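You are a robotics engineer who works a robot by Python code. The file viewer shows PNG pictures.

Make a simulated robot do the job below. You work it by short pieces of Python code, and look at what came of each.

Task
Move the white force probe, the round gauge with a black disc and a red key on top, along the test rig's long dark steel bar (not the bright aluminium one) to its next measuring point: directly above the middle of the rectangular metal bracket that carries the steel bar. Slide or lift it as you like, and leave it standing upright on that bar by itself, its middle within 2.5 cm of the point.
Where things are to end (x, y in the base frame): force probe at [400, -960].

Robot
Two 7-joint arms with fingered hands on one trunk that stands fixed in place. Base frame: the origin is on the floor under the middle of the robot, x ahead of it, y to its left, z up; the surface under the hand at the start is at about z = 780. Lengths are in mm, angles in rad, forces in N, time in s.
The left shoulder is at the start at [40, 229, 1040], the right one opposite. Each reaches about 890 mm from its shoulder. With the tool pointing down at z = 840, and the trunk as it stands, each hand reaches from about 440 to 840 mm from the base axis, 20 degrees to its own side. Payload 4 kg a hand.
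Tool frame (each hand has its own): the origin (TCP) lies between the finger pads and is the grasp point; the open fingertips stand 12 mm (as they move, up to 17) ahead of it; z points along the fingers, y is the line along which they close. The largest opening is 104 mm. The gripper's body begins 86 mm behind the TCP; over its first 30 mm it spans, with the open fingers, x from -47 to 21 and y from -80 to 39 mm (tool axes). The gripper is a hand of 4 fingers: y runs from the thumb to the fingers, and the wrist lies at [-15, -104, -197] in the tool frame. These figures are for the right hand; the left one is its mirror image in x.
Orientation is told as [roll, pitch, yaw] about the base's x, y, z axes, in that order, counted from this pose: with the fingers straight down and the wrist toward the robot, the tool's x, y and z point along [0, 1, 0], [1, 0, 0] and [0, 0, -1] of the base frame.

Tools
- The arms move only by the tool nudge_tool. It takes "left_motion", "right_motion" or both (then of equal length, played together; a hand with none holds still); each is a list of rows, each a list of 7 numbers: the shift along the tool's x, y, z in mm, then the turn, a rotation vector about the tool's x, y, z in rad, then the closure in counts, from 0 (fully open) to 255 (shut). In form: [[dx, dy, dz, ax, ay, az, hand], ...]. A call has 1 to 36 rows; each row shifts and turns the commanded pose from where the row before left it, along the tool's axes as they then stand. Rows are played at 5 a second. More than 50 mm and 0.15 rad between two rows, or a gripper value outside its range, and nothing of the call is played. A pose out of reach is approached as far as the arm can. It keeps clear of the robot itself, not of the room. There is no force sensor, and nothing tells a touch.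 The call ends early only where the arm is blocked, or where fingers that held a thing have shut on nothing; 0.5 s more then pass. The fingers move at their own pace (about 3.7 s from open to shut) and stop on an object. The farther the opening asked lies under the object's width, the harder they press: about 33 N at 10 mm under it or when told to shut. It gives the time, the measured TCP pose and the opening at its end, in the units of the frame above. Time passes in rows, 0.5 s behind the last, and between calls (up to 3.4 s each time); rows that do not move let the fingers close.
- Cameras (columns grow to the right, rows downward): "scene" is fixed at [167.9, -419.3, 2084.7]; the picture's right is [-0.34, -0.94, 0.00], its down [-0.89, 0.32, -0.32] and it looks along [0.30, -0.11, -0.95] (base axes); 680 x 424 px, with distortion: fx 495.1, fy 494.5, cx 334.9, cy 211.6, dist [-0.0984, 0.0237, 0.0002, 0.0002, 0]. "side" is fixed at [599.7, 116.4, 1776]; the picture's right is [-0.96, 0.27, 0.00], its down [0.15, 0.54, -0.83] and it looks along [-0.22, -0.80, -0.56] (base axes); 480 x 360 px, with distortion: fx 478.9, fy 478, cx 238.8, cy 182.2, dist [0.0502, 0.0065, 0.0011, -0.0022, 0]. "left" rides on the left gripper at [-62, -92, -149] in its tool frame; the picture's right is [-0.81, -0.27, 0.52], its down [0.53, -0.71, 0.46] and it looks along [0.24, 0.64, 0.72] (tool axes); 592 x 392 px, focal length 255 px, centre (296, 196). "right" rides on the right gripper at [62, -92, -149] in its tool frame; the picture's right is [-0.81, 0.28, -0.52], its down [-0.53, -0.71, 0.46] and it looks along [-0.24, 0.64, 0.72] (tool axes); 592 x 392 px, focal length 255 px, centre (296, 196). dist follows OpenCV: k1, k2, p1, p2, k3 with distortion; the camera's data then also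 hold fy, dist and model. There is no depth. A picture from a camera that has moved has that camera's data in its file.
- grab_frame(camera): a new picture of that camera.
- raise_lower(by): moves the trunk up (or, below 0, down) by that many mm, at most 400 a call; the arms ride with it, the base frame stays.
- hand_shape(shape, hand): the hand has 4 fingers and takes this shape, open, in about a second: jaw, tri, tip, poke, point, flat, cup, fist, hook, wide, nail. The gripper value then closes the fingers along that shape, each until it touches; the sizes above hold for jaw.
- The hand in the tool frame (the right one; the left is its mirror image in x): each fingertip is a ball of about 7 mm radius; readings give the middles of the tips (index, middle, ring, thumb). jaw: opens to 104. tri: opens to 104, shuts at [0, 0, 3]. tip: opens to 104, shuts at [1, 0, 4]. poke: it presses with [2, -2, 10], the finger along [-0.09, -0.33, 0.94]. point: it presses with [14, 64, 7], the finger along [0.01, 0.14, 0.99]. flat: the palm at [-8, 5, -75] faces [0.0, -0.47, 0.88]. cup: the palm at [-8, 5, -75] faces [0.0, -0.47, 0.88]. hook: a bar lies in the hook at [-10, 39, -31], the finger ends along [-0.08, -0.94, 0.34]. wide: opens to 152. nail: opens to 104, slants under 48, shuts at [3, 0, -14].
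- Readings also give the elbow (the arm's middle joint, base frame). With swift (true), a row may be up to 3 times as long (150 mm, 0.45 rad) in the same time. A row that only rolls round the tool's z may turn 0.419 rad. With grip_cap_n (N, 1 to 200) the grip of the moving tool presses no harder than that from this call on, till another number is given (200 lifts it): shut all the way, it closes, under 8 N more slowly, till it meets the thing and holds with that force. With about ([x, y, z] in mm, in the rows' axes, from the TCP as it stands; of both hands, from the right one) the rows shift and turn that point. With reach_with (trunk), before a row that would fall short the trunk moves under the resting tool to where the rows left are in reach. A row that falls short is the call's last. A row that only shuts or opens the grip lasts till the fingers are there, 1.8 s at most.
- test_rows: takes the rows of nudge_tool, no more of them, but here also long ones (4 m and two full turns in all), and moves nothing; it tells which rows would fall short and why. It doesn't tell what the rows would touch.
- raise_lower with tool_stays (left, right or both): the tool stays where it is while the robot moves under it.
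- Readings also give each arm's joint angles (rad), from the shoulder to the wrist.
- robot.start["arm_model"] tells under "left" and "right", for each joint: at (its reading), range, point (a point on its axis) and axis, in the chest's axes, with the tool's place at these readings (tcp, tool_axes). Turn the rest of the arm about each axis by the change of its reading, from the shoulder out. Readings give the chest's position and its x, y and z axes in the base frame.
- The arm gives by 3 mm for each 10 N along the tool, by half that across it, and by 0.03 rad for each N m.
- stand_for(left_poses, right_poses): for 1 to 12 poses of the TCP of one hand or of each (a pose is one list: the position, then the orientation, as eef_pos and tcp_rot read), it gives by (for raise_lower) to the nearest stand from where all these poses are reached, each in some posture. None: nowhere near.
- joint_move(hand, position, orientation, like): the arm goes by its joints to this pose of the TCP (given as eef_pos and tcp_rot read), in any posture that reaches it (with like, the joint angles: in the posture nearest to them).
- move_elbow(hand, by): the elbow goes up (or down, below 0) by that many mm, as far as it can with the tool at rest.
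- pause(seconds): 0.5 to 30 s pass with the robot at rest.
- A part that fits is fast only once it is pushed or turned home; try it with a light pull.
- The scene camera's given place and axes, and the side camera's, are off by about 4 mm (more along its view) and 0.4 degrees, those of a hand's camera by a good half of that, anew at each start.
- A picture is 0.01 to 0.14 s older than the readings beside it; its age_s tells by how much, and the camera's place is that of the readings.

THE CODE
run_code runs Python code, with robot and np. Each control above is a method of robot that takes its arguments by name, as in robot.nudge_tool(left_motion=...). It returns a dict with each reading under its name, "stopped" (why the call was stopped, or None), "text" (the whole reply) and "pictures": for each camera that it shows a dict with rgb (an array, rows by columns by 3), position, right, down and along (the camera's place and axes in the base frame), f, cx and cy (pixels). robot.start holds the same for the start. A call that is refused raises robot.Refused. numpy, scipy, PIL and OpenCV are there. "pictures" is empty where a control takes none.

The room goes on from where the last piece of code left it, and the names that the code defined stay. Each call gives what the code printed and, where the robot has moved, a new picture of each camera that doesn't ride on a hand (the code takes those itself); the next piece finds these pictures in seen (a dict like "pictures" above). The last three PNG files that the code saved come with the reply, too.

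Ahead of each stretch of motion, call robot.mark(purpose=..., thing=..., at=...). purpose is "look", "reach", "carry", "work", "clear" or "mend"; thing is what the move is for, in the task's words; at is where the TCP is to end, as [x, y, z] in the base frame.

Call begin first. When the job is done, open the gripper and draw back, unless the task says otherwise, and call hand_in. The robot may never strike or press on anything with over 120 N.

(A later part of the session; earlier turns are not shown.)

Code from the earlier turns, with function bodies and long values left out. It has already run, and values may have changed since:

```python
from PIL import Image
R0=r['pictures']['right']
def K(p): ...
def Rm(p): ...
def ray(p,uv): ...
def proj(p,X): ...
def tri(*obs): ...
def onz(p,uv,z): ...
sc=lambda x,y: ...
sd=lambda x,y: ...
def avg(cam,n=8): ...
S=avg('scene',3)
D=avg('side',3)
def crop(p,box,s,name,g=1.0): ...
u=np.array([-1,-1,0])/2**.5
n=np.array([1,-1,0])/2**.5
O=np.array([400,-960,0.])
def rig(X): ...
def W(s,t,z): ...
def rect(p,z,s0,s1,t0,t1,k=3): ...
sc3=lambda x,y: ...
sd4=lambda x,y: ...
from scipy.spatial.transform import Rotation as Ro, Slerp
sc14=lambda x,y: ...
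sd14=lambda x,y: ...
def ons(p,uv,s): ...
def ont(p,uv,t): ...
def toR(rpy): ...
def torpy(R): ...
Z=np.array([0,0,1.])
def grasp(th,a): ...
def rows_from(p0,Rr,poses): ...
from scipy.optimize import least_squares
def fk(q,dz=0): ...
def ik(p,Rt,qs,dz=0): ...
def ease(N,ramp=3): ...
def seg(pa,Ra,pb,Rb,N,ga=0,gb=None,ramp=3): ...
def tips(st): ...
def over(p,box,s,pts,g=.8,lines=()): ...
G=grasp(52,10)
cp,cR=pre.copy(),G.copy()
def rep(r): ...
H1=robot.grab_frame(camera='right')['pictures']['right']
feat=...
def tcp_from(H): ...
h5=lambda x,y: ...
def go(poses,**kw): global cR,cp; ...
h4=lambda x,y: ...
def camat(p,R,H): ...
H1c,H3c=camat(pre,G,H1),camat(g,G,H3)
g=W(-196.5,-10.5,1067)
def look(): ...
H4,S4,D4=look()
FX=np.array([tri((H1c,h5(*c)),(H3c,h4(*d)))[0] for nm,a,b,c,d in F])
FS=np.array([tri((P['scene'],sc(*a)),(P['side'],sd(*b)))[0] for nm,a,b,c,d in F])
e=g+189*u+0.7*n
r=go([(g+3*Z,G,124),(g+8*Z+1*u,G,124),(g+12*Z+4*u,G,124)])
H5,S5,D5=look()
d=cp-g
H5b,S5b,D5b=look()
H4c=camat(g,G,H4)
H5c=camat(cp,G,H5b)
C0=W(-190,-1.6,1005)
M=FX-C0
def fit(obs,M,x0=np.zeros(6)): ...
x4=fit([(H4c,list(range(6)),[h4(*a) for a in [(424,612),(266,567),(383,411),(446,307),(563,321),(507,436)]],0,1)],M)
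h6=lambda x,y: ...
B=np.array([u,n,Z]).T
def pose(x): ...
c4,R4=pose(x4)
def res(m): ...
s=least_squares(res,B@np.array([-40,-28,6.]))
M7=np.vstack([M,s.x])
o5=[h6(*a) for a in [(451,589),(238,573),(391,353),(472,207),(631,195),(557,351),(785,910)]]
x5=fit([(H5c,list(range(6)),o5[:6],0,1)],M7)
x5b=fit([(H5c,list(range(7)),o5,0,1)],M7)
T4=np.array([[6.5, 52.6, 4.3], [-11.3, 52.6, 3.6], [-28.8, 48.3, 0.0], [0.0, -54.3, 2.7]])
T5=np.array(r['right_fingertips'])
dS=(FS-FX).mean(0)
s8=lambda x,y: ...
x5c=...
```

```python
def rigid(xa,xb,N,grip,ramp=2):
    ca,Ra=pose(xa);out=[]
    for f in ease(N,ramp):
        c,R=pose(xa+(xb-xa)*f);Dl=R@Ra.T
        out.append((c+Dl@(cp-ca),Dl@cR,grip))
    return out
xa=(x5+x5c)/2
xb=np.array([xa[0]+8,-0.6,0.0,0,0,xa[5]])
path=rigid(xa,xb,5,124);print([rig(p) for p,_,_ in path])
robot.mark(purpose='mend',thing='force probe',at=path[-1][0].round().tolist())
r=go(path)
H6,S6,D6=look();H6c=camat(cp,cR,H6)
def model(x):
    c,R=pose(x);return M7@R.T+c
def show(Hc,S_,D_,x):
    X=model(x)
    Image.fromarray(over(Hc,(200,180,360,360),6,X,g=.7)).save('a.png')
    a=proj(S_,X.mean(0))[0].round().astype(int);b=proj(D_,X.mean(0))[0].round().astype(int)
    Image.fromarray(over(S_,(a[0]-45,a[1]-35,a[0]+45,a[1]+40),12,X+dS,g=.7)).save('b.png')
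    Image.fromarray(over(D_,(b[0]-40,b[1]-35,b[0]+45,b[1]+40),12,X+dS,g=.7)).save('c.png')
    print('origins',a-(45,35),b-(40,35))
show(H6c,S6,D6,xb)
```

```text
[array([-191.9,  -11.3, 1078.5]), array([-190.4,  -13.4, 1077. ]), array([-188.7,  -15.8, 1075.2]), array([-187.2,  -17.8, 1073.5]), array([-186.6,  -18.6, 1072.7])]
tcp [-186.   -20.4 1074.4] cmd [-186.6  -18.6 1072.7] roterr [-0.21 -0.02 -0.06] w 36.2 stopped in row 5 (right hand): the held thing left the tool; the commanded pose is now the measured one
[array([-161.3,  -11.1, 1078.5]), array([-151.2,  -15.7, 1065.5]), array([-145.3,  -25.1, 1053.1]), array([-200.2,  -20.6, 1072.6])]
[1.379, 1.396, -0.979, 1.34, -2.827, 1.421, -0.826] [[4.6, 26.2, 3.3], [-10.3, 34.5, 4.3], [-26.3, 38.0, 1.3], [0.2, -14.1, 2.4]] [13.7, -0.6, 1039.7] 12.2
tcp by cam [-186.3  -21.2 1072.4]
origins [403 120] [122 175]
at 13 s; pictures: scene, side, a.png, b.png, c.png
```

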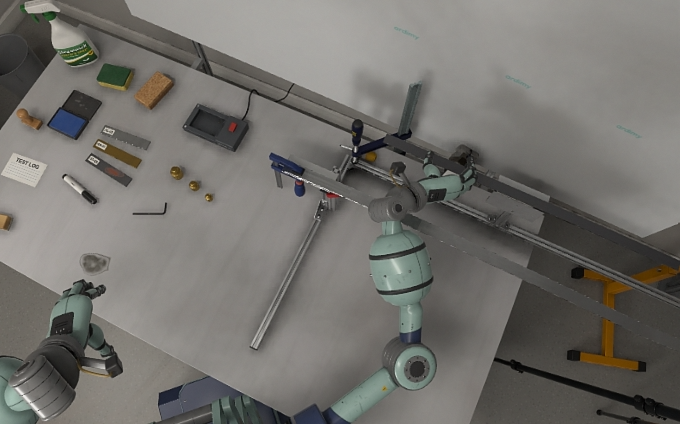

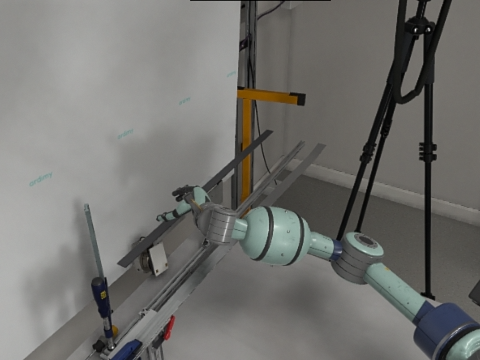

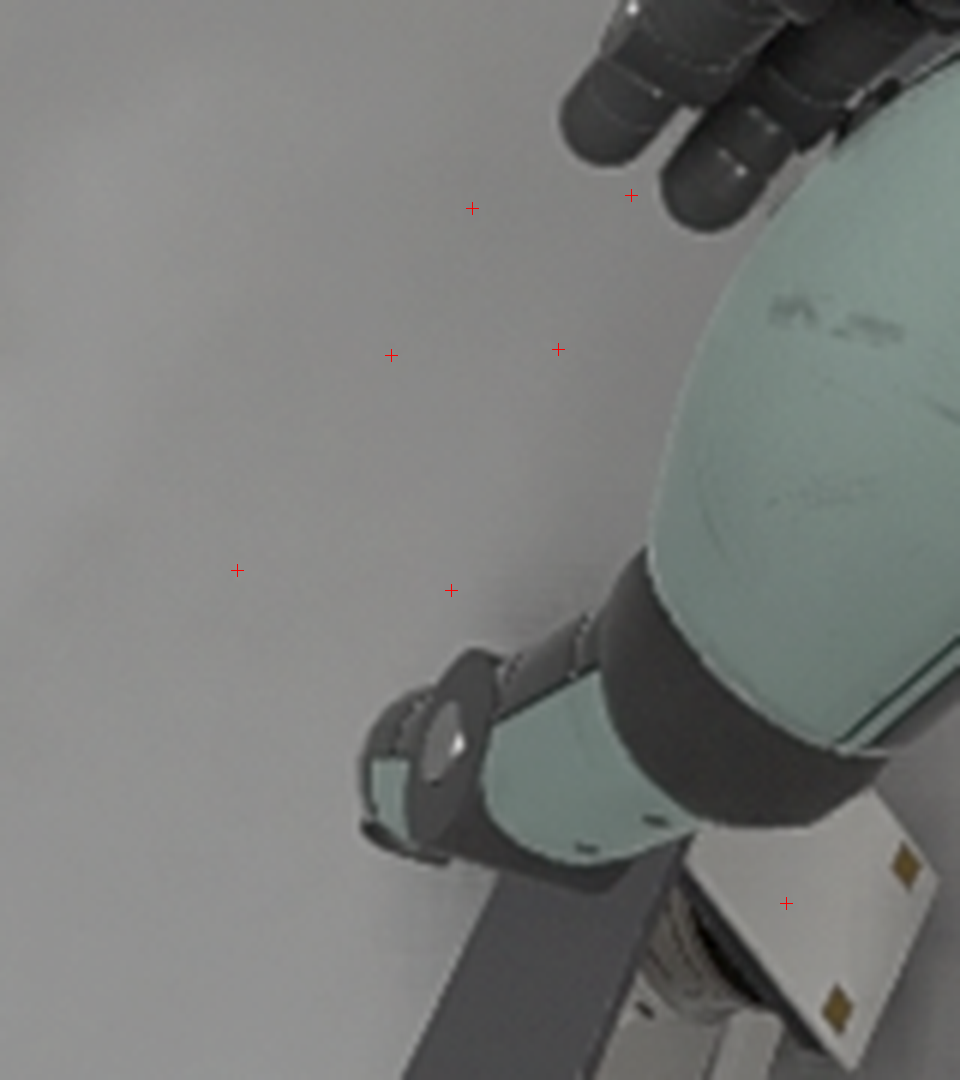

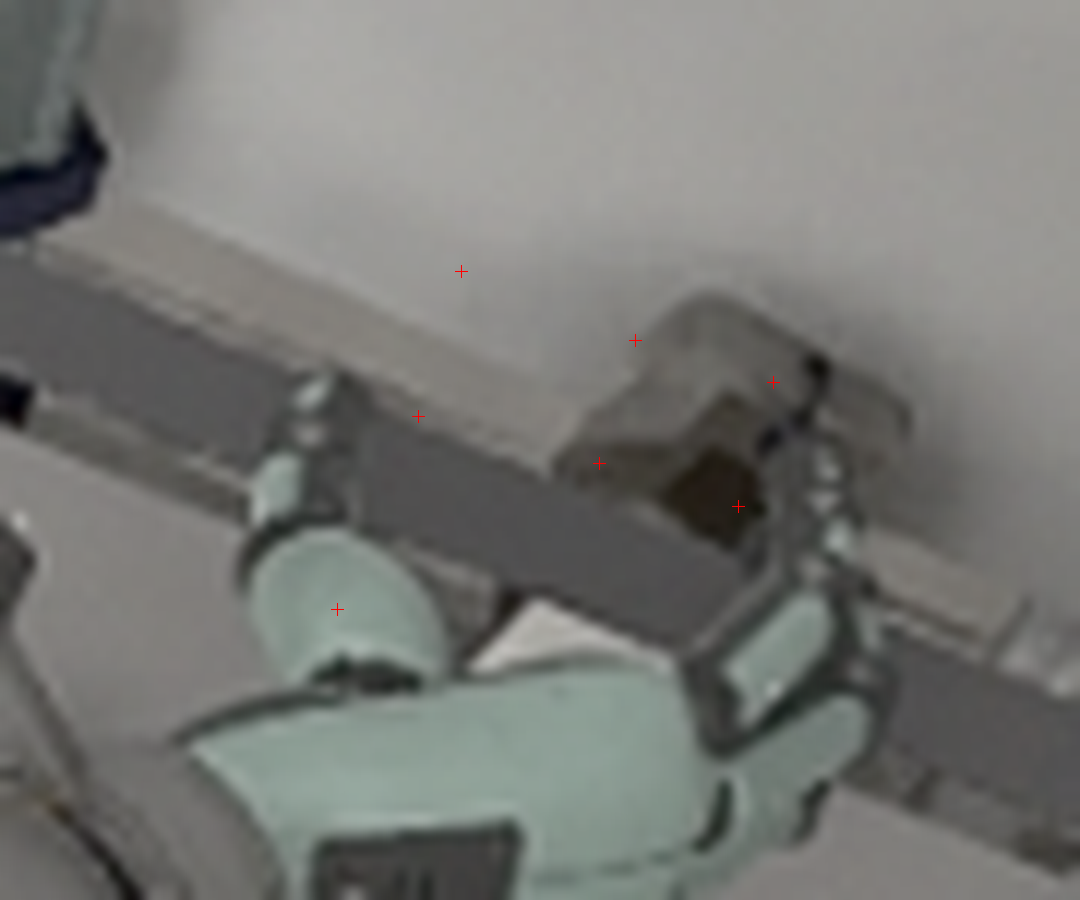

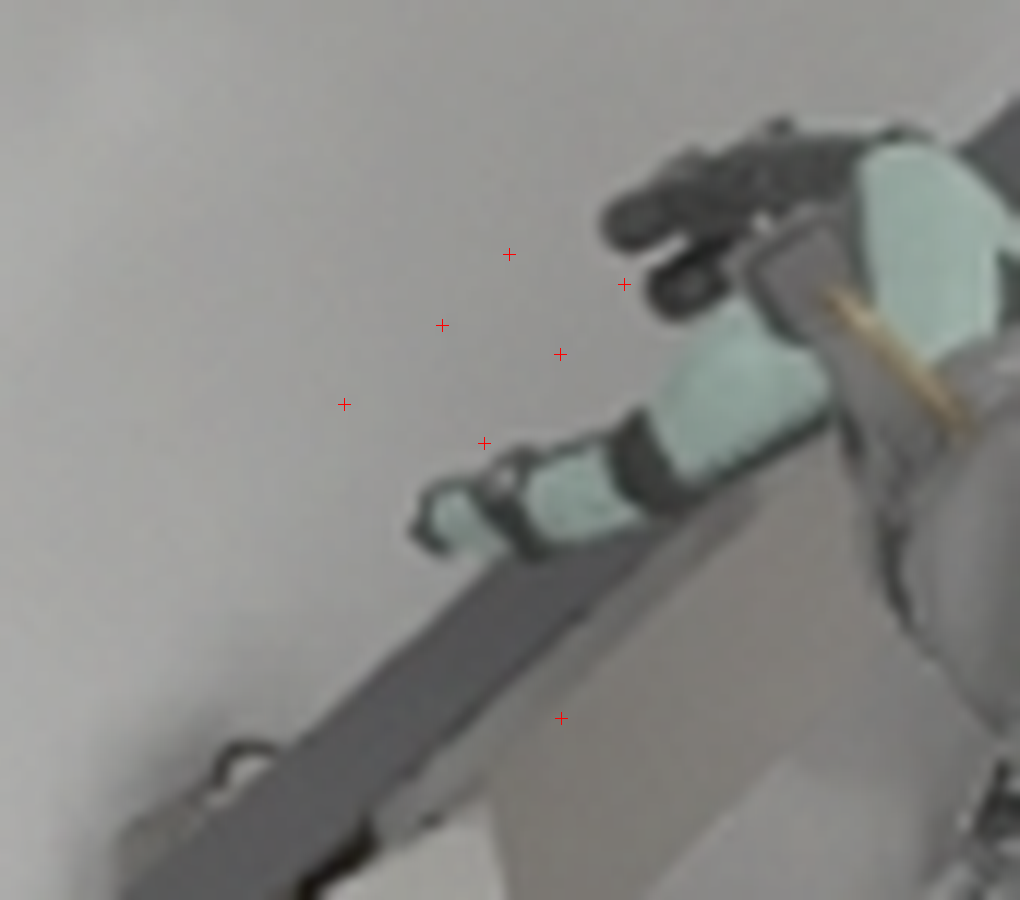

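```python
print(r['text'])
H7,S7,D7=look()
Image.fromarray(over(H7,(230,272,410,392),7,[],g=.7)).save('a.png')
Image.fromarray(over(S7,(420,125,500,195),13,[],g=.7)).save('b.png')
Image.fromarray(over(D7,(110,220,200,300),13,[],g=.7)).save('c.png')
```

```text
time: 12.2
left_eef_pos: [377.1, -74.3, 1253.2]
left_tcp_rot: [0.0, 0.001, 0.001]
left_gripper_width: 103.7
left_shape: jaw
left_fingertips: [[-6.2, 57.9, 3.1], [11.2, 58.8, 3.6], [28.0, 60.4, -0.1], [-0.3, -58.8, 1.7]]
left_joint angles: [2.398, 0.052, -1.194, 1.382, 1.676, -1.981, 1.384]
left_elbow: [266.7, 218.4, 1303.1]
right_eef_pos: [517.1, -814.0, 1074.4]
right_tcp_rot: [1.073, -0.062, -2.188]
right_gripper_width: 36.2
right_shape: wide
right_fingertips: [[4.6, 26.2, 3.3], [-10.3, 34.5, 4.3], [-26.3, 38.0, 1.3], [0.2, -14.1, 2.4]]
right_joint angles: [1.379, 1.396, -0.979, 1.34, -2.827, 1.421, -0.826]
right_elbow: [125.1, -562.6, 1040.1]
right joints allow a turn about the tool's z of: [1.571, -0.175]
trunk travel left (down, up): [-245.0, 262.0]
chest position: [13.7, -0.6, 1039.7]
chest axes: [[0.9999, 0.0, -0.0134], [0.0, 1.0, 0.0002], [0.0134, -0.0002, 0.9999]]
stopped in row 5 (right hand): the held thing left the tool; the commanded pose is now the measured one
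tcp by cam [-186.3  -21.2 1072.4]
at 13 s; pictures: a.png, b.png, c.png
```

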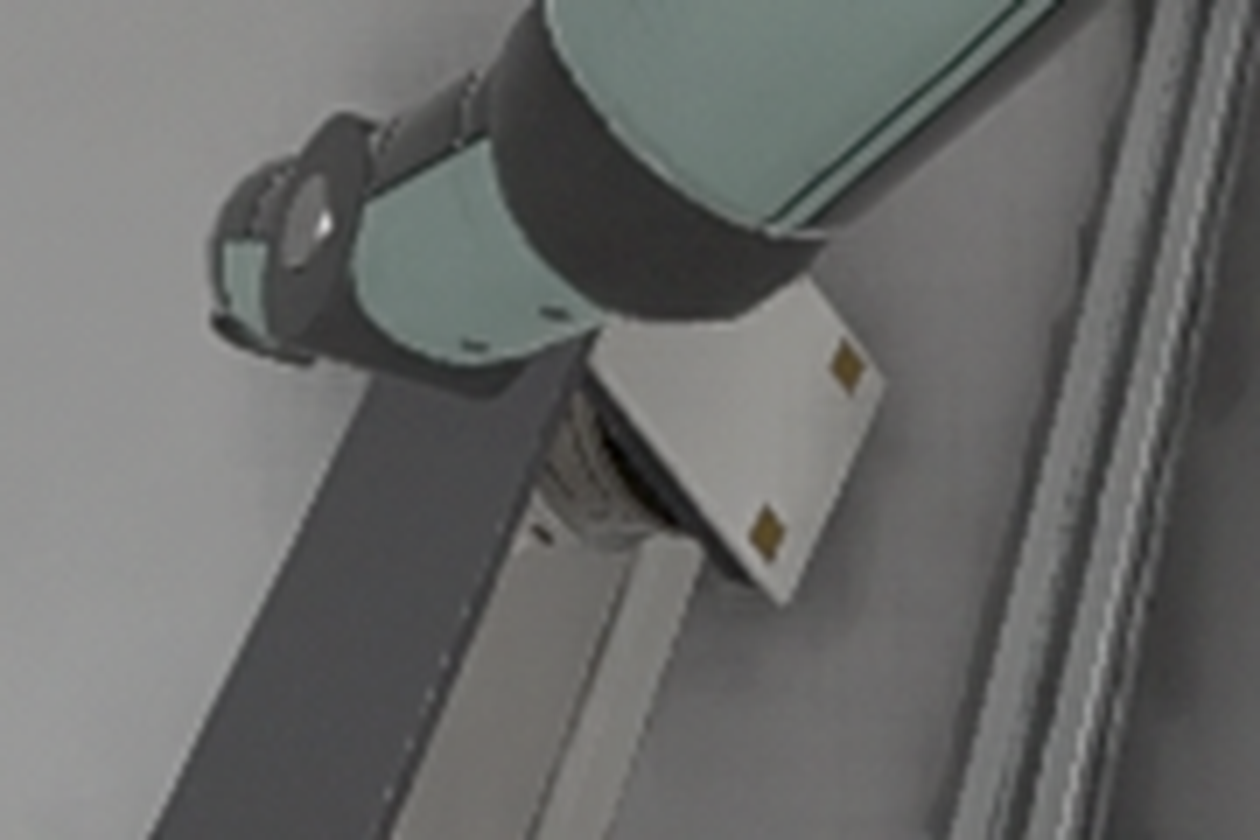

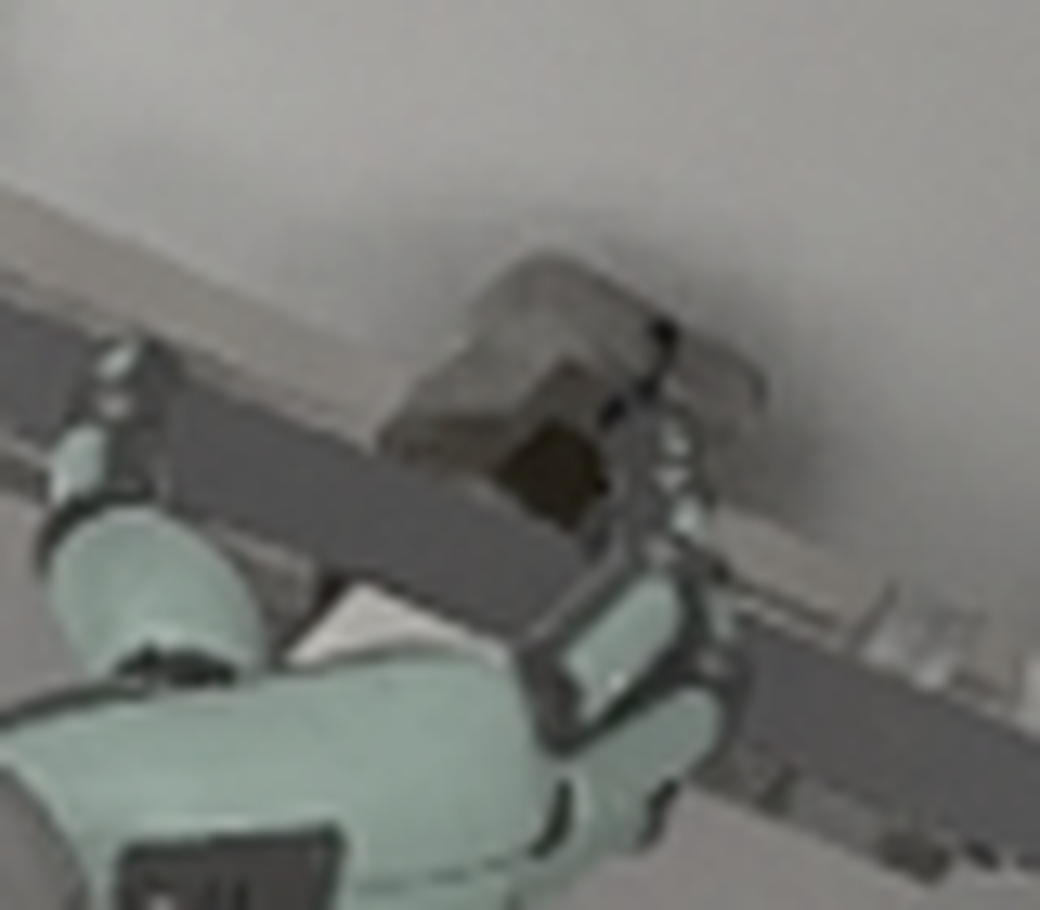

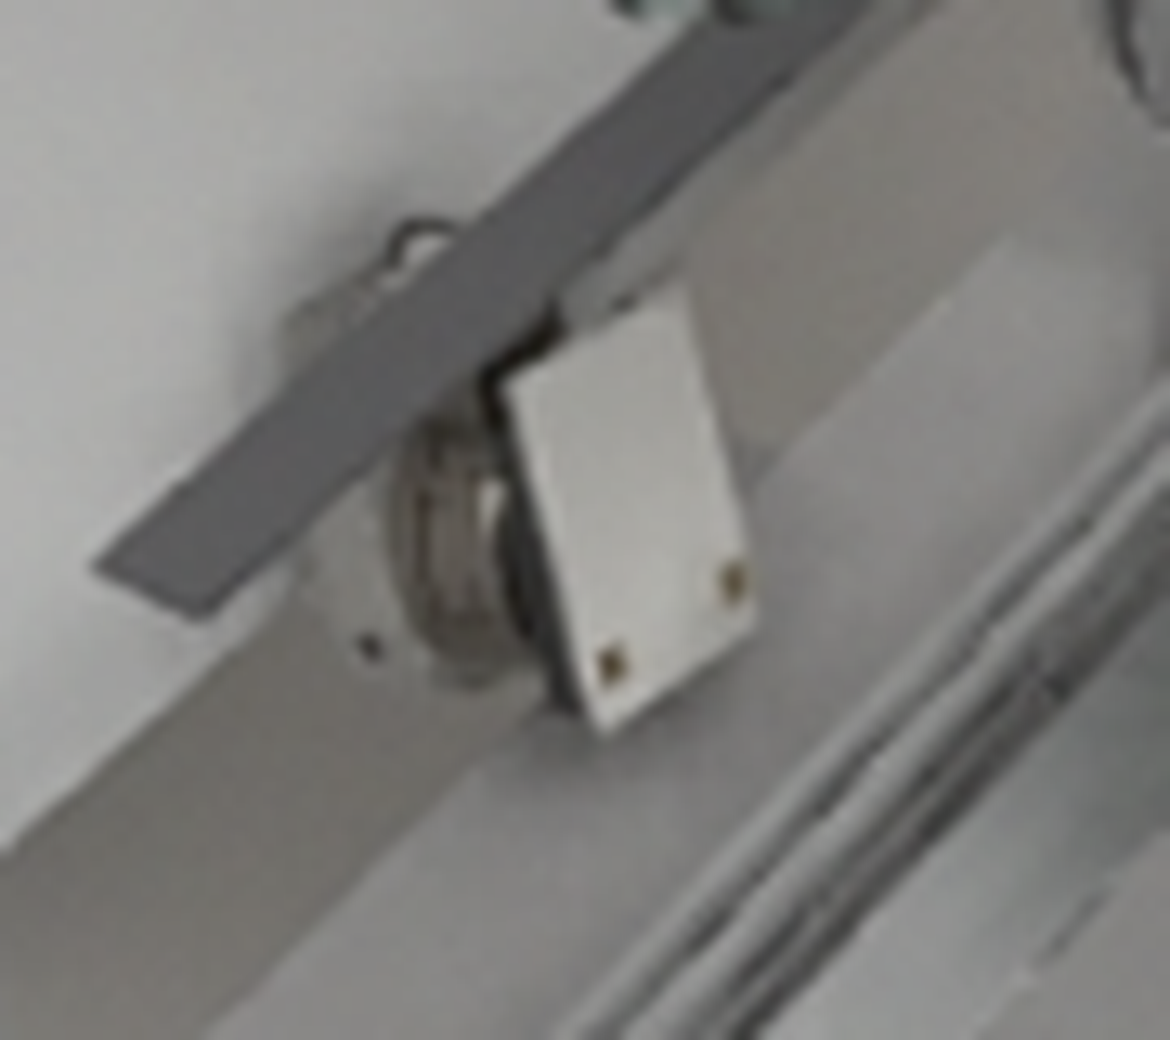

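```python
d13=lambda x,y:(110+(x+.5)/13-.5,220+(y+.5)/13-.5)
s13=lambda x,y:(420+(x+.5)/13-.5,125+(y+.5)/13-.5)
h7=lambda x,y:(230+(x+.5)/7-.5,272+(y+.5)/7-.5)
def shifted(p,d):
    p=dict(p);p['position']=p['position']-d;return p
S7c,D7c=shifted(S7,dS),shifted(D7,dS)
for nm,o in [('BL',[(D7c,d13(603,740)),(H7,h7(783,606))]),('BR',[(D7c,d13(760,622)),(H7,h7(887,381))]),('b1',[(D7c,d13(611,664)),(H7,h7(766,533))]),('b2',[(D7c,d13(733,582)),(H7,h7(847,365))]),('TL',[(D7c,d13(503,385)),(H7,h7(585,360)),(S7c,s13(362,585))]),('TL2',[(D7c,d13(503,385)),(S7c,s13(362,585))]),('head corner',[(D7c,d13(282,322)),(S7c,s13(545,252))]),('cable',[(D7c,d13(392,262)),(S7c,s13(660,335))])]:
    X,e=tri(*o);print(nm,rig(X),e)
print('table back edge')
for z in (770,775,780):
    print(z,[rig(onz(D7c,d13(*a),z)) for a in [(215,1030),(470,770),(1000,245)]],[rig(onz(H7,h7(*a),z)) for a in [(603,838),(680,625)]],rig(onz(S7c,sc(150,348),z)))
print('panel bottom',[ont(D7c,d13(*a),146) for a in [(0,850),(240,625)]])
print('table corner',rig(tri((S7c,sc(985,692)),(D7c,sd(893,672)))[0]))
Image.fromarray(over(H7,(0,0,592,392),2,[],g=.7)).save('a.png')
Image.fromarray(over(S,(300,120,560,300),6,[],g=.8)).save('b.png')
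Image.fromarray(over(D,(80,190,280,360),7,[],g=.8)).save('c.png')
```

```text
BL [-184.8   50.1  800.9] [np.float64(0.9), np.float64(0.9)]
BR [-132.5   47.7  791.9] [np.float64(1.5), np.float64(1.5)]
b1 [-176.4   52.3  814.8] [np.float64(1.4), np.float64(1.4)]
b2 [-136.2   51.1  805.5] [np.float64(1.3), np.float64(1.3)]
TL [-177.8   58.8  887.5] [np.float64(11.4), np.float64(0.9), np.float64(11.5)]
TL2 [-178.3   58.6  887.5] [np.float64(11.5), np.float64(11.5)]
head corner [-166.   145.3  864.4] [np.float64(0.7), np.float64(0.7)]
cable [-137.1  139.1  862.1] [np.float64(0.7), np.float64(0.7)]
table back edge
770 [array([-267.6,   91.7,  770. ]), array([-183.2,   92.3,  770. ]), array([ 17.3,  90.4, 770. ])] [array([-232.8,   86.4,  770. ]), array([-189.7,   85.8,  770. ])] [-296.9   86.2  770. ]
775 [array([-270.9,   88.2,  775. ]), array([-186.8,   88.7,  775. ]), array([ 12.7,  86.8, 775. ])] [array([-233.2,   83.7,  775. ]), array([-190.6,   83.2,  775. ])] [-296.6   83.8  775. ]
780 [array([-274.1,   84.6,  780. ]), array([-190.5,   85.1,  780. ]), array([  8.1,  83.3, 780. ])] [array([-233.6,   81. ,  780. ]), array([-191.6,   80.5,  780. ])] [-296.3   81.3  780. ]
panel bottom [array([-267.1,  146. ,  795.1]), array([-191.2,  146. ,  795. ])]
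table corner [112.7 -12.  823.2]
at 13 s; pictures: a.png, b.png, c.png
```

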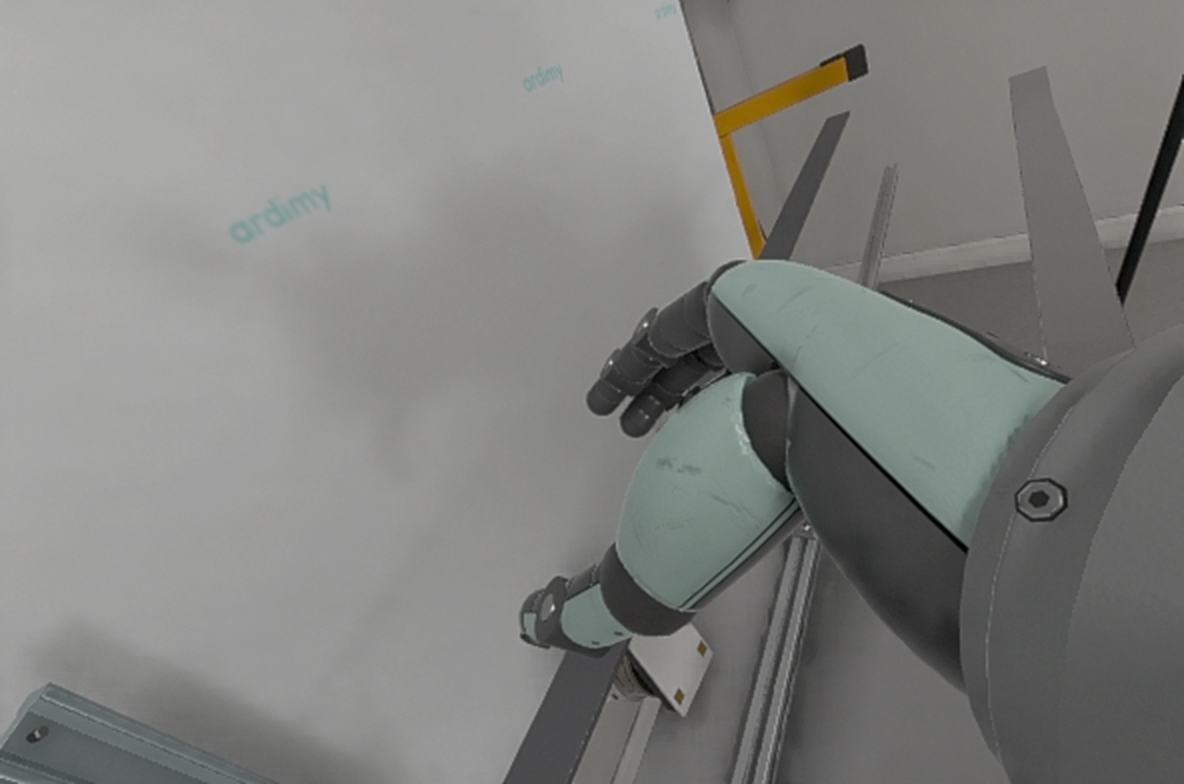

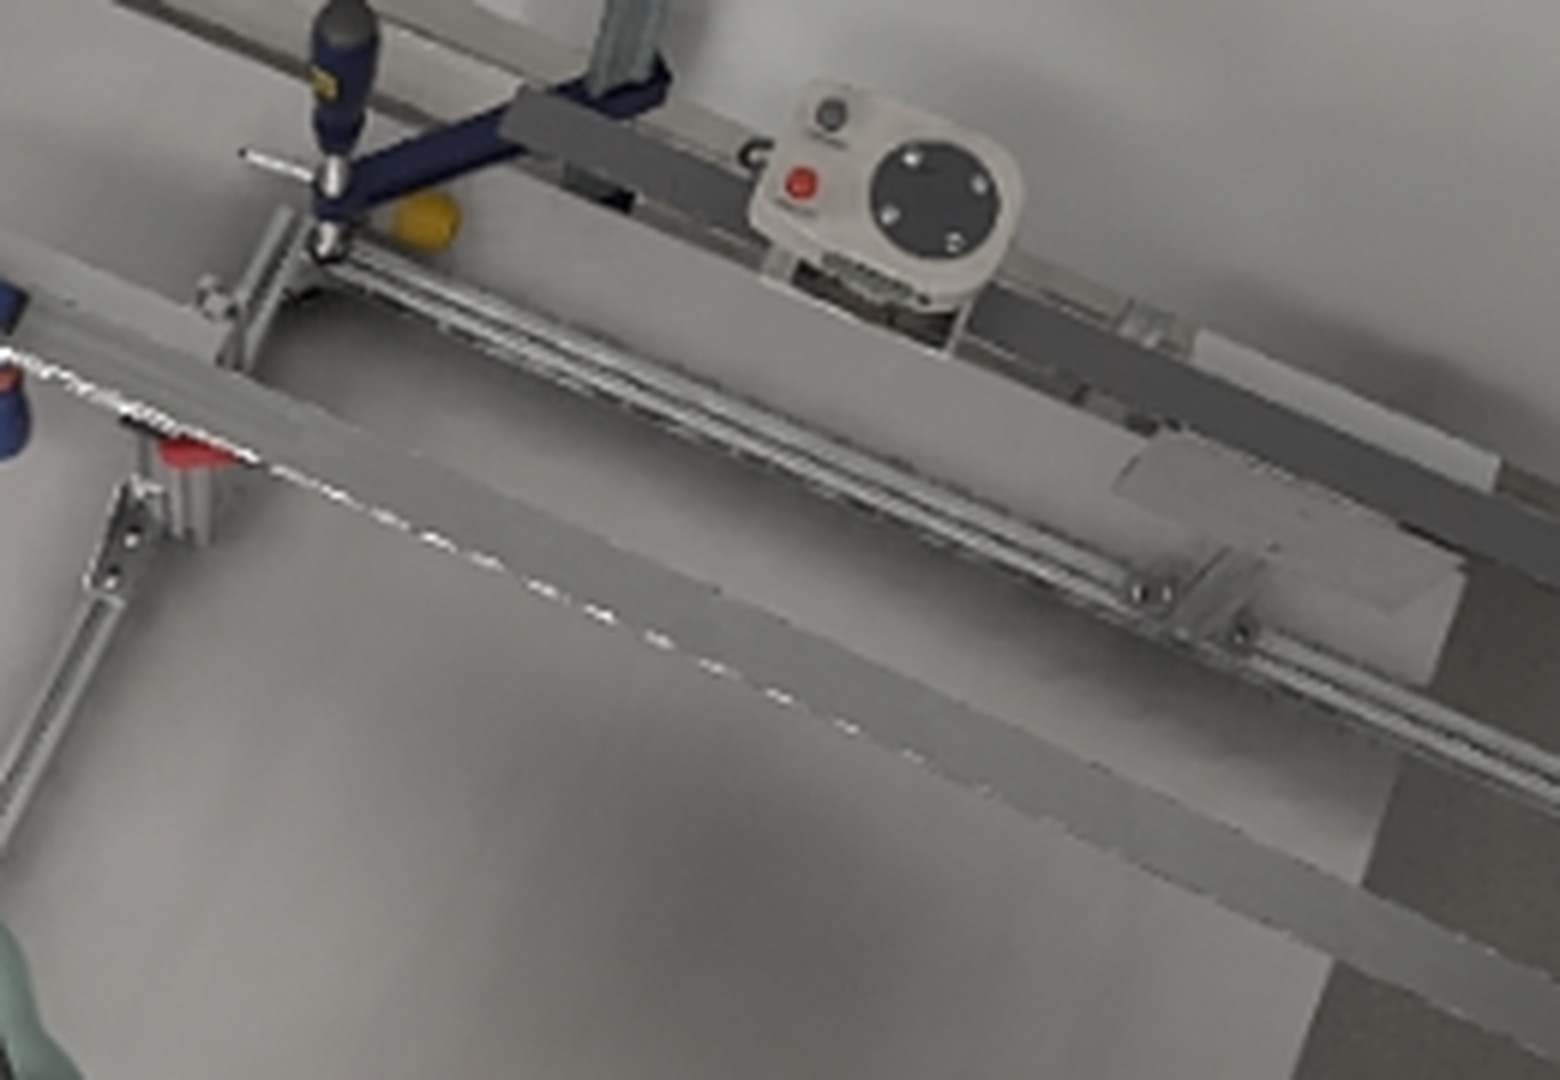

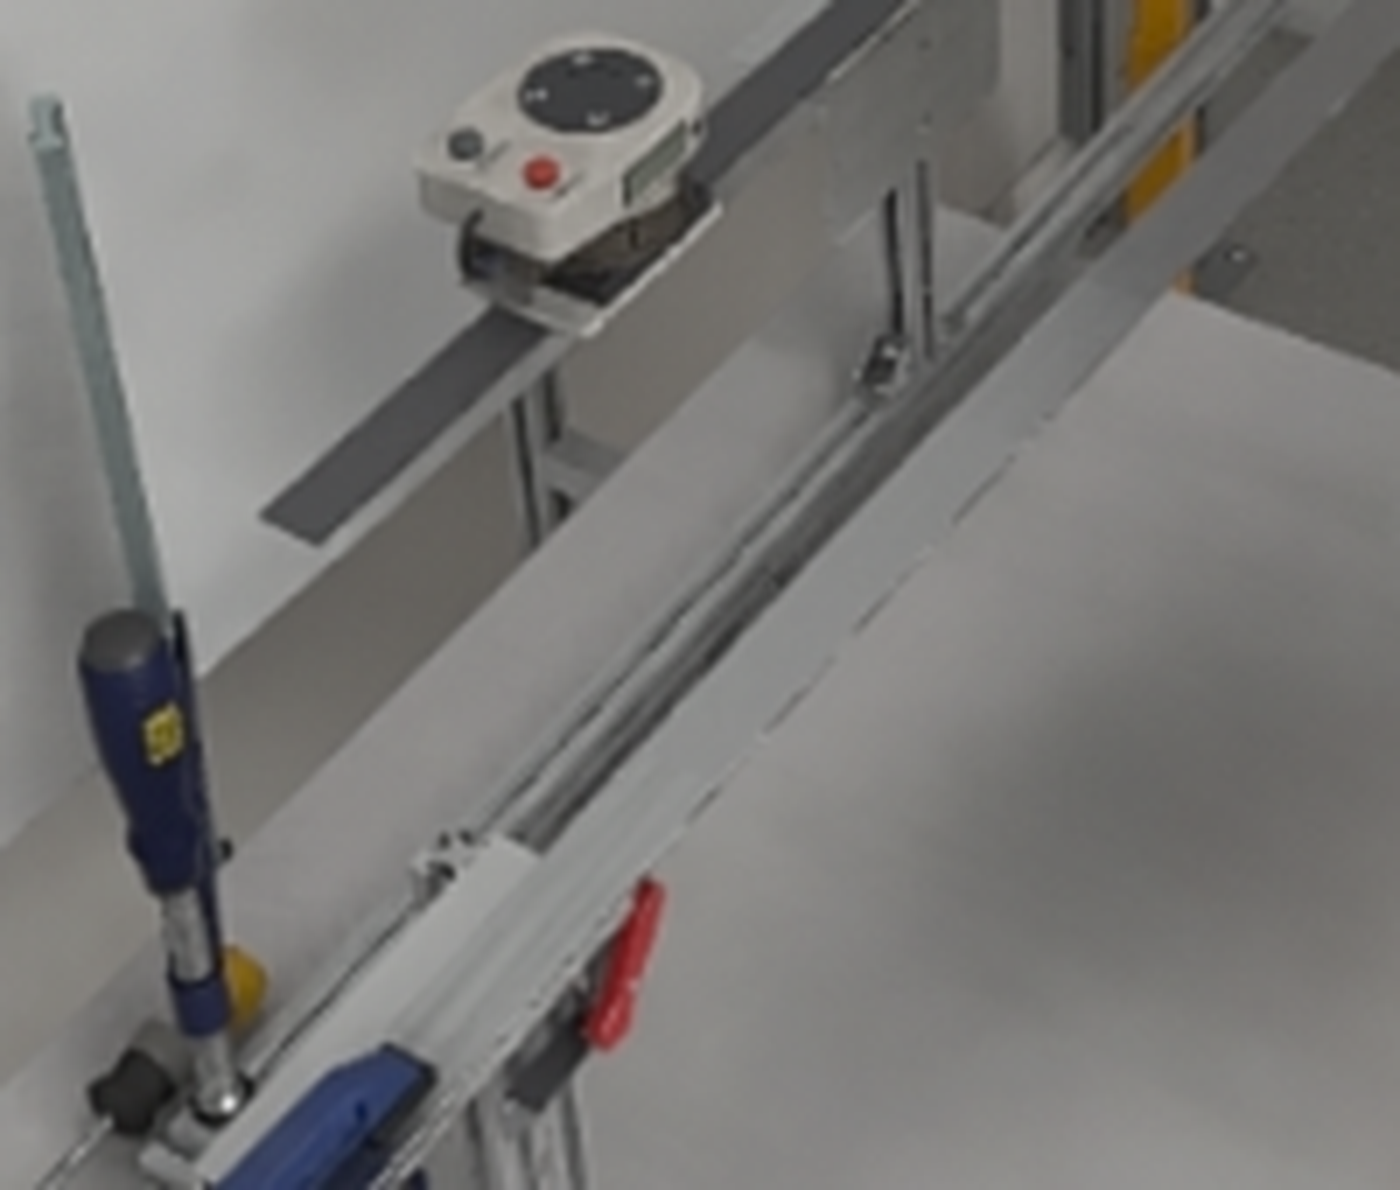

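```python
def Wv(v): return O+np.array(v,float)@B.T
def fitp(obs,x0):
    def f(x):
        R=Ro.from_rotvec(x[3:]).as_matrix()
        return np.concatenate([(proj(p,Wv(x[:3]+R@np.array(m,float)))[0]-uv)*w for m,p,uv,w in obs])
    s=least_squares(f,x0);print('foot',s.x[:3],'\naxes (cols)\n',Ro.from_rotvec(s.x[3:]).as_matrix(),'\nres',s.fun);return s.x
port=tri((shifted(S,dS),sc14(616,697)),(shifted(D,dS),sd14(763,395)),(H1c,h5(637,387)))[0];portm=(port-C0)@B;print('port',portm)
obs=[((40.5,-27.5,0),D7c,d13(603,740),1),((40.5,27.5,0),D7c,d13(760,622),1),((-39.5,-27.5,0),D7c,d13(505,385),1),((-39.5,27.5,0),D7c,d13(686,283),1),
((40.5,-27.5,0),H7,h7(783,606),1),((40.5,27.5,0),H7,h7(887,381),1),((-39.5,-27.5,0),H7,h7(587,360),.5),((-39.5,-27.5,2),S7c,s13(362,585),1),
(portm,D7c,d13(372,647),1),(portm,H7,h7(541,535),1),((-53,0,59),S7c,s13(660,335),.5),((-53,0,59),D7c,d13(392,265),.5)]
Ri=np.array([[0,-.42,-.9],[1,0,0],[0,.9,-.42]]).T; Ri[:,1]=np.cross(Ri[:,2],Ri[:,0]);print(Ri)
xf=fitp(obs,np.r_[-150,70,815,Ro.from_matrix(Ri).as_rotvec()])
```

```text
port [ 20.72 -34.6   58.6 ]
[[ 0.   -0.99  0.  ]
 [-0.42  0.    0.9 ]
 [-0.9  -0.   -0.42]]
foot [-144.21   68.86  819.48] 
axes (cols)
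 [[-0.52  0.72 -0.46]
 [-0.85 -0.45  0.27]
 [-0.02  0.54  0.84]] 
res [ 1.18 -0.22  4.   -4.64 -1.46  9.24 -1.07  4.2   0.7   0.11  3.48  0.78  0.33 -2.89 12.69 -4.7   1.77 -4.69 -4.94  4.35 -1.41  0.38  0.23 -0.02]
at 13 s; pictures: none, as the robot has not moved
```

```python
obs=[((40.5,27.5,0),D7c,d13(603,740),1),((40.5,-27.5,0),D7c,d13(760,622),1),((-39.5,27.5,0),D7c,d13(505,385),1),((-39.5,-27.5,0),D7c,d13(686,283),1),
((40.5,27.5,0),H7,h7(783,606),1),((40.5,-27.5,0),H7,h7(887,381),1),((-39.5,27.5,0),H7,h7(587,360),.5),((-39.5,27.5,2),S7c,s13(362,585),1),
((-53,0,59),S7c,s13(660,335),.5),((-53,0,59),D7c,d13(392,265),.5)]
xf=fitp(obs,np.r_[-150,70,815,Ro.from_matrix(Ri).as_rotvec()])
def circ(cs,r,z): a=np.linspace(0,2*np.pi,40);return np.c_[cs+r*np.cos(a),r*np.sin(a),z+0*a]
def rct(a,b,w,z): return np.array([[a,-w,z],[b,-w,z],[b,w,z],[a,w,z],[a,-w,z]])
hp=[(-53,22),(-48,28),(-20,34),(15,34),(28,29),(36,18),(39,0)];hp=hp+[(a,-b) for a,b in hp[::-1]]+[hp[0]]
wire=[rct(-39.5,40.5,27.5,0),np.c_[hp,np.full(len(hp),68.5)],np.c_[hp,np.full(len(hp),50)],circ(5,31,30)]
def wires(x,w=None):
    R=Ro.from_rotvec(x[3:]).as_matrix();return [Wv(x[:3]+L@R.T) for L in (w or wire)]
Image.fromarray(over(H7,(230,272,410,392),7,[],g=.7,lines=wires(xf))).save('a.png')
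Image.fromarray(over(S7c,(420,125,500,195),13,[],g=.7,lines=wires(xf))).save('b.png')
Image.fromarray(over(D7c,(110,220,200,300),13,[],g=.7,lines=wires(xf))).save('c.png')
for L in wires(xf)[:3]: print(((L-O)@B).T)
```

```text
foot [-153.01   56.29  837.08] 
axes (cols)
 [[-0.15 -0.99 -0.02]
 [-0.21  0.01  0.98]
 [-0.97  0.15 -0.21]] 
res [ 0.55  0.39  0.69 -0.49  3.07  2.34  1.77  0.87  0.01  1.18 -0.99 -0.88 -0.27 -0.09  2.23 -5.07 -1.82  0.48  0.51 -0.27]
[[-119.98 -131.81 -186.19 -174.36 -119.98]
 [  64.32   47.28   48.05   65.08   64.32]
 [ 871.16  793.89  802.05  879.31  871.16]]
[[-168.18 -174.85 -184.92 -190.1  -187.07 -177.38 -160.02 -160.02 -141.78 -129.72 -122.85 -117.68 -119.47 -124.67 -168.18]
 [ 134.8   133.82  127.94  120.49  117.65  115.79  114.91  114.91  115.3   116.85  119.55  127.    133.04  134.19  134.8 ]
 [ 876.97  873.03  846.88  813.08  799.78  790.42  784.85  784.85  785.08  791.18  802.99  836.79  864.73  870.44  876.97]]
[[-167.84 -174.51 -184.58 -189.76 -186.74 -177.04 -159.69 -159.69 -141.44 -129.38 -122.52 -117.34 -119.14 -124.33 -167.84]
 [ 116.73  115.75  109.87  102.41   99.58   97.72   96.83   96.83   97.22   98.77  101.47  108.92  114.97  116.12  116.73]
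 [ 880.9   876.97  850.81  817.01  803.71  794.35  788.79  788.79  789.01  795.11  806.92  840.73  868.66  874.38  880.9 ]]
at 13 s; pictures: a.png, b.png, c.png
```

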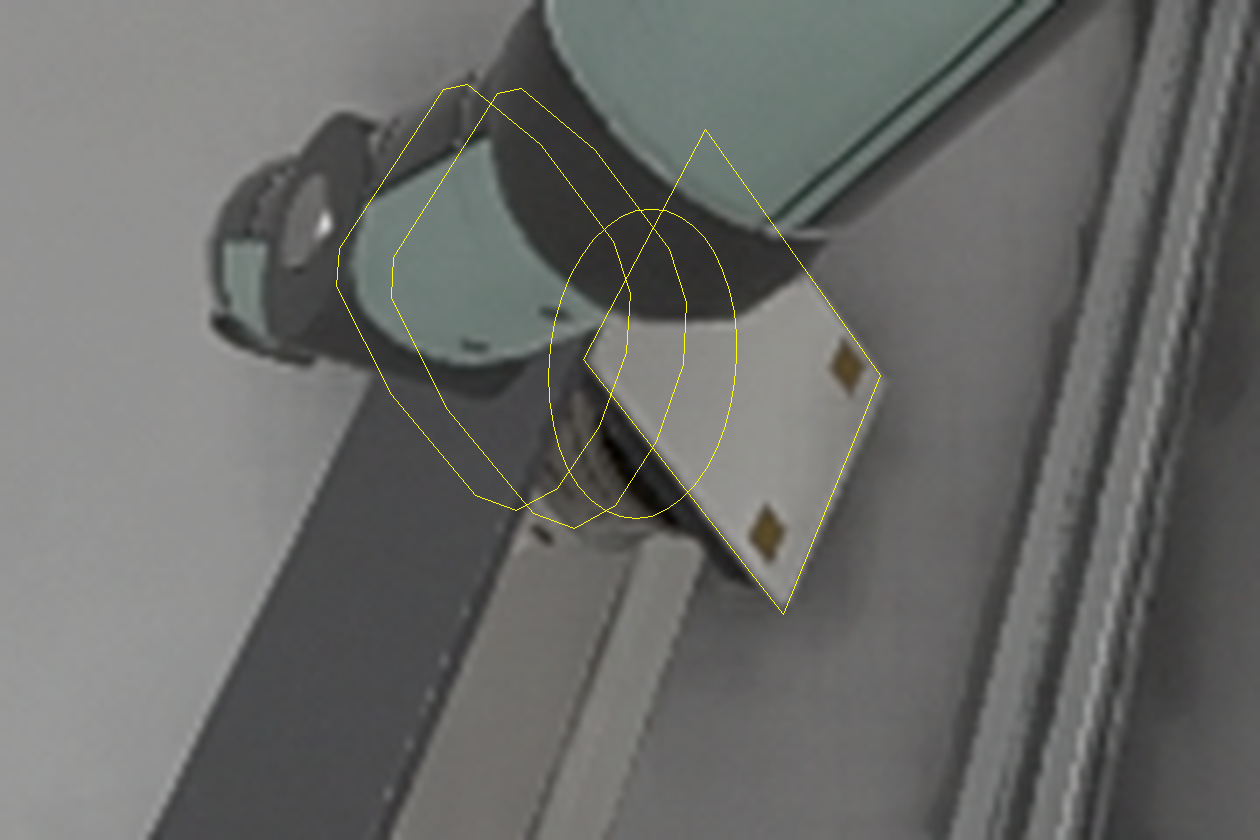

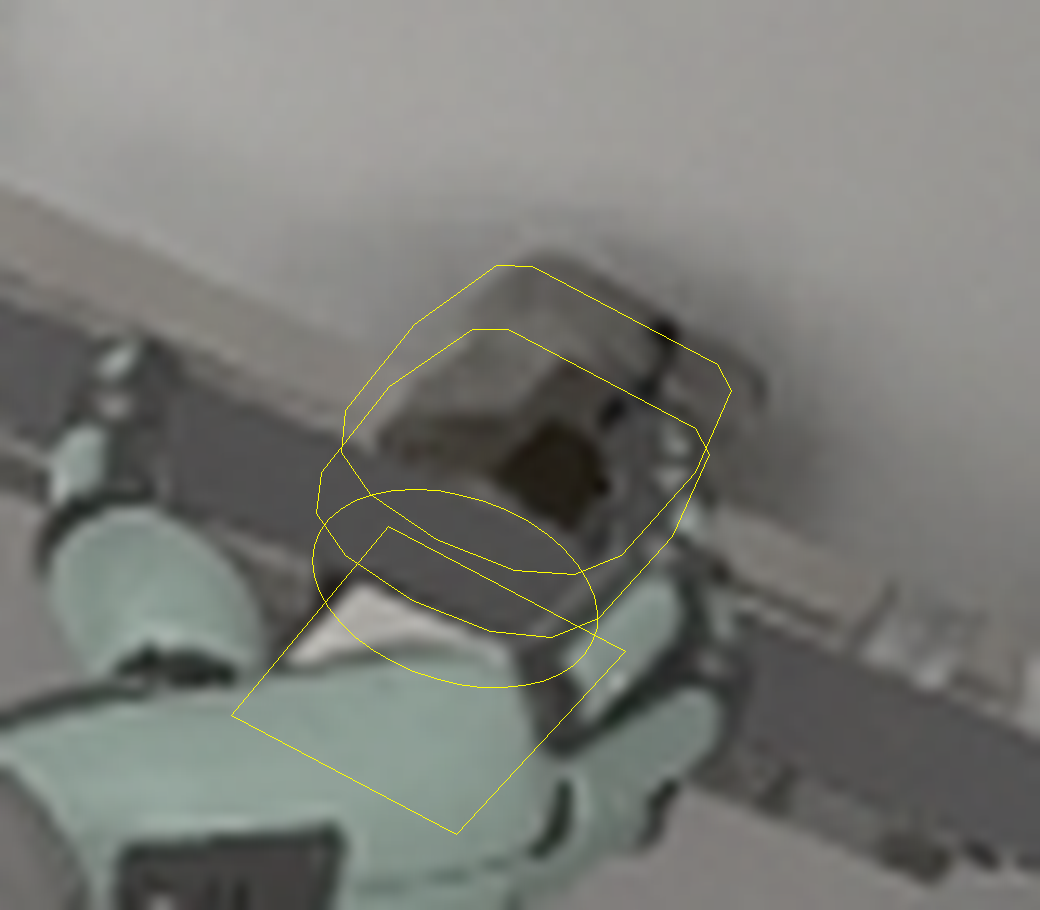

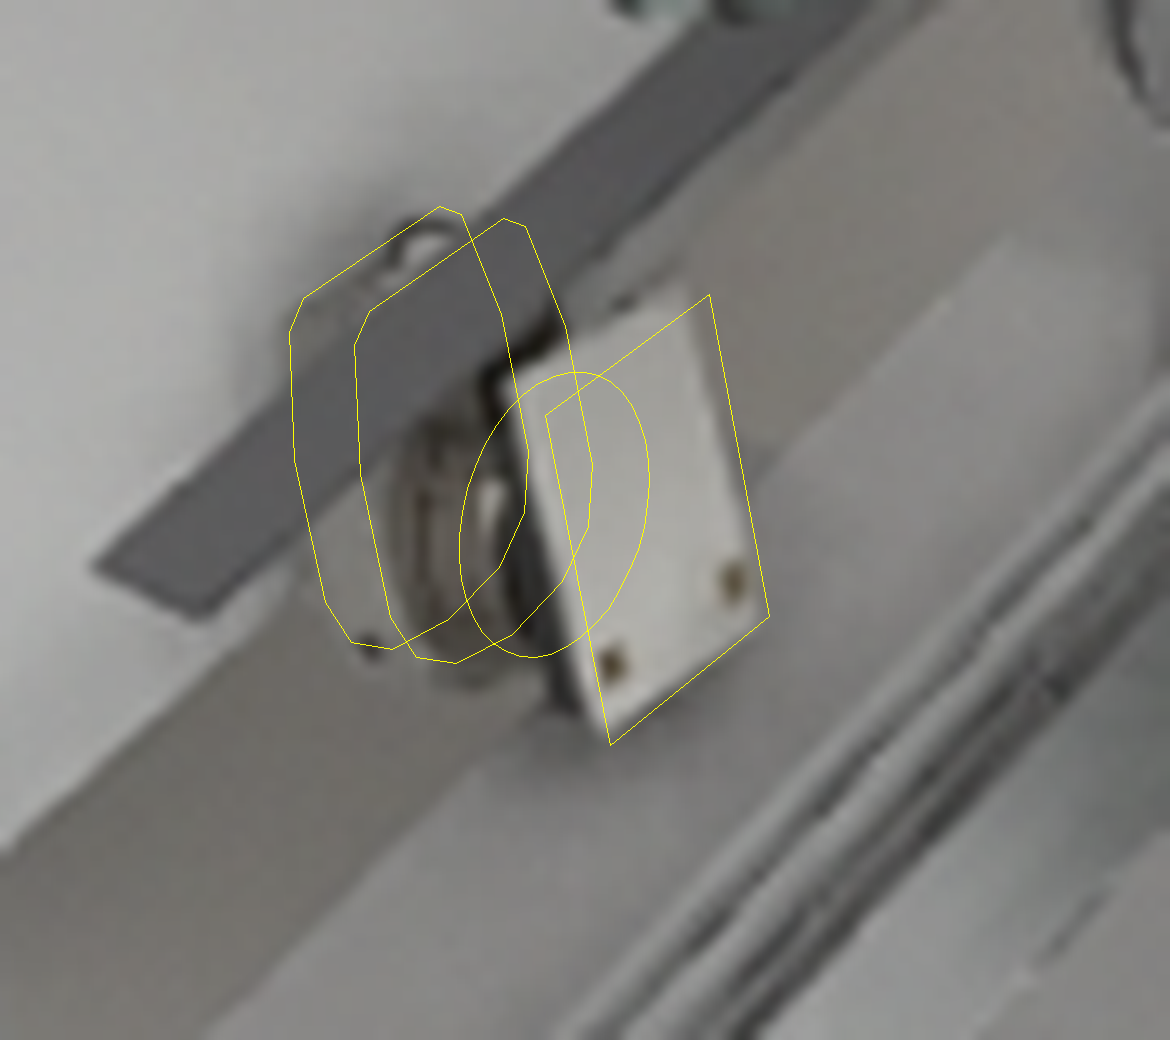

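```python
x2=lambda x,y:((x+.5)/2-.5,(y+.5)/2-.5)
Image.fromarray(np.vstack([over(H1,(90,0,490,170),4,[],g=.8),over(H7,(100,0,550,150),4,[],g=.8)[:,:1600]])).save('a.png')
def tz(p,pix,nm):
    # line in the (t,z) plane seen by a camera
    o,v=ray(p,pix);o=rig(o);v=v@B;return o[1],o[2],v[1]/v[2]
def prof(p,s,z,t0=-260,t1=160): return rect(p,z,s-30,s+30,t0,t1,2)
Image.fromarray(np.hstack([prof(p,s,790) for p,s in [(S,-240),(D,-240),(H7,-240),(H1,-240),(R0,-100),(R0,-40)]]+[prof(p,s,990) for p,s in [(S,-260),(D,-260),(H7,300),(H1,-240),(R0,-100),(R0,-180)]])).save('b.png')
for p in (S,D,H7,H1,R0): print(rig(p['position']))
```

```text
[-218.2 -546.5 2084.7]
[-902.3 -619.9 1776. ]
[-267.2 -138.4 1193.5]
[-254.8 -185.  1272.5]
[-332.9 -580.5 1356. ]
at 13 s; pictures: a.png, b.png
```

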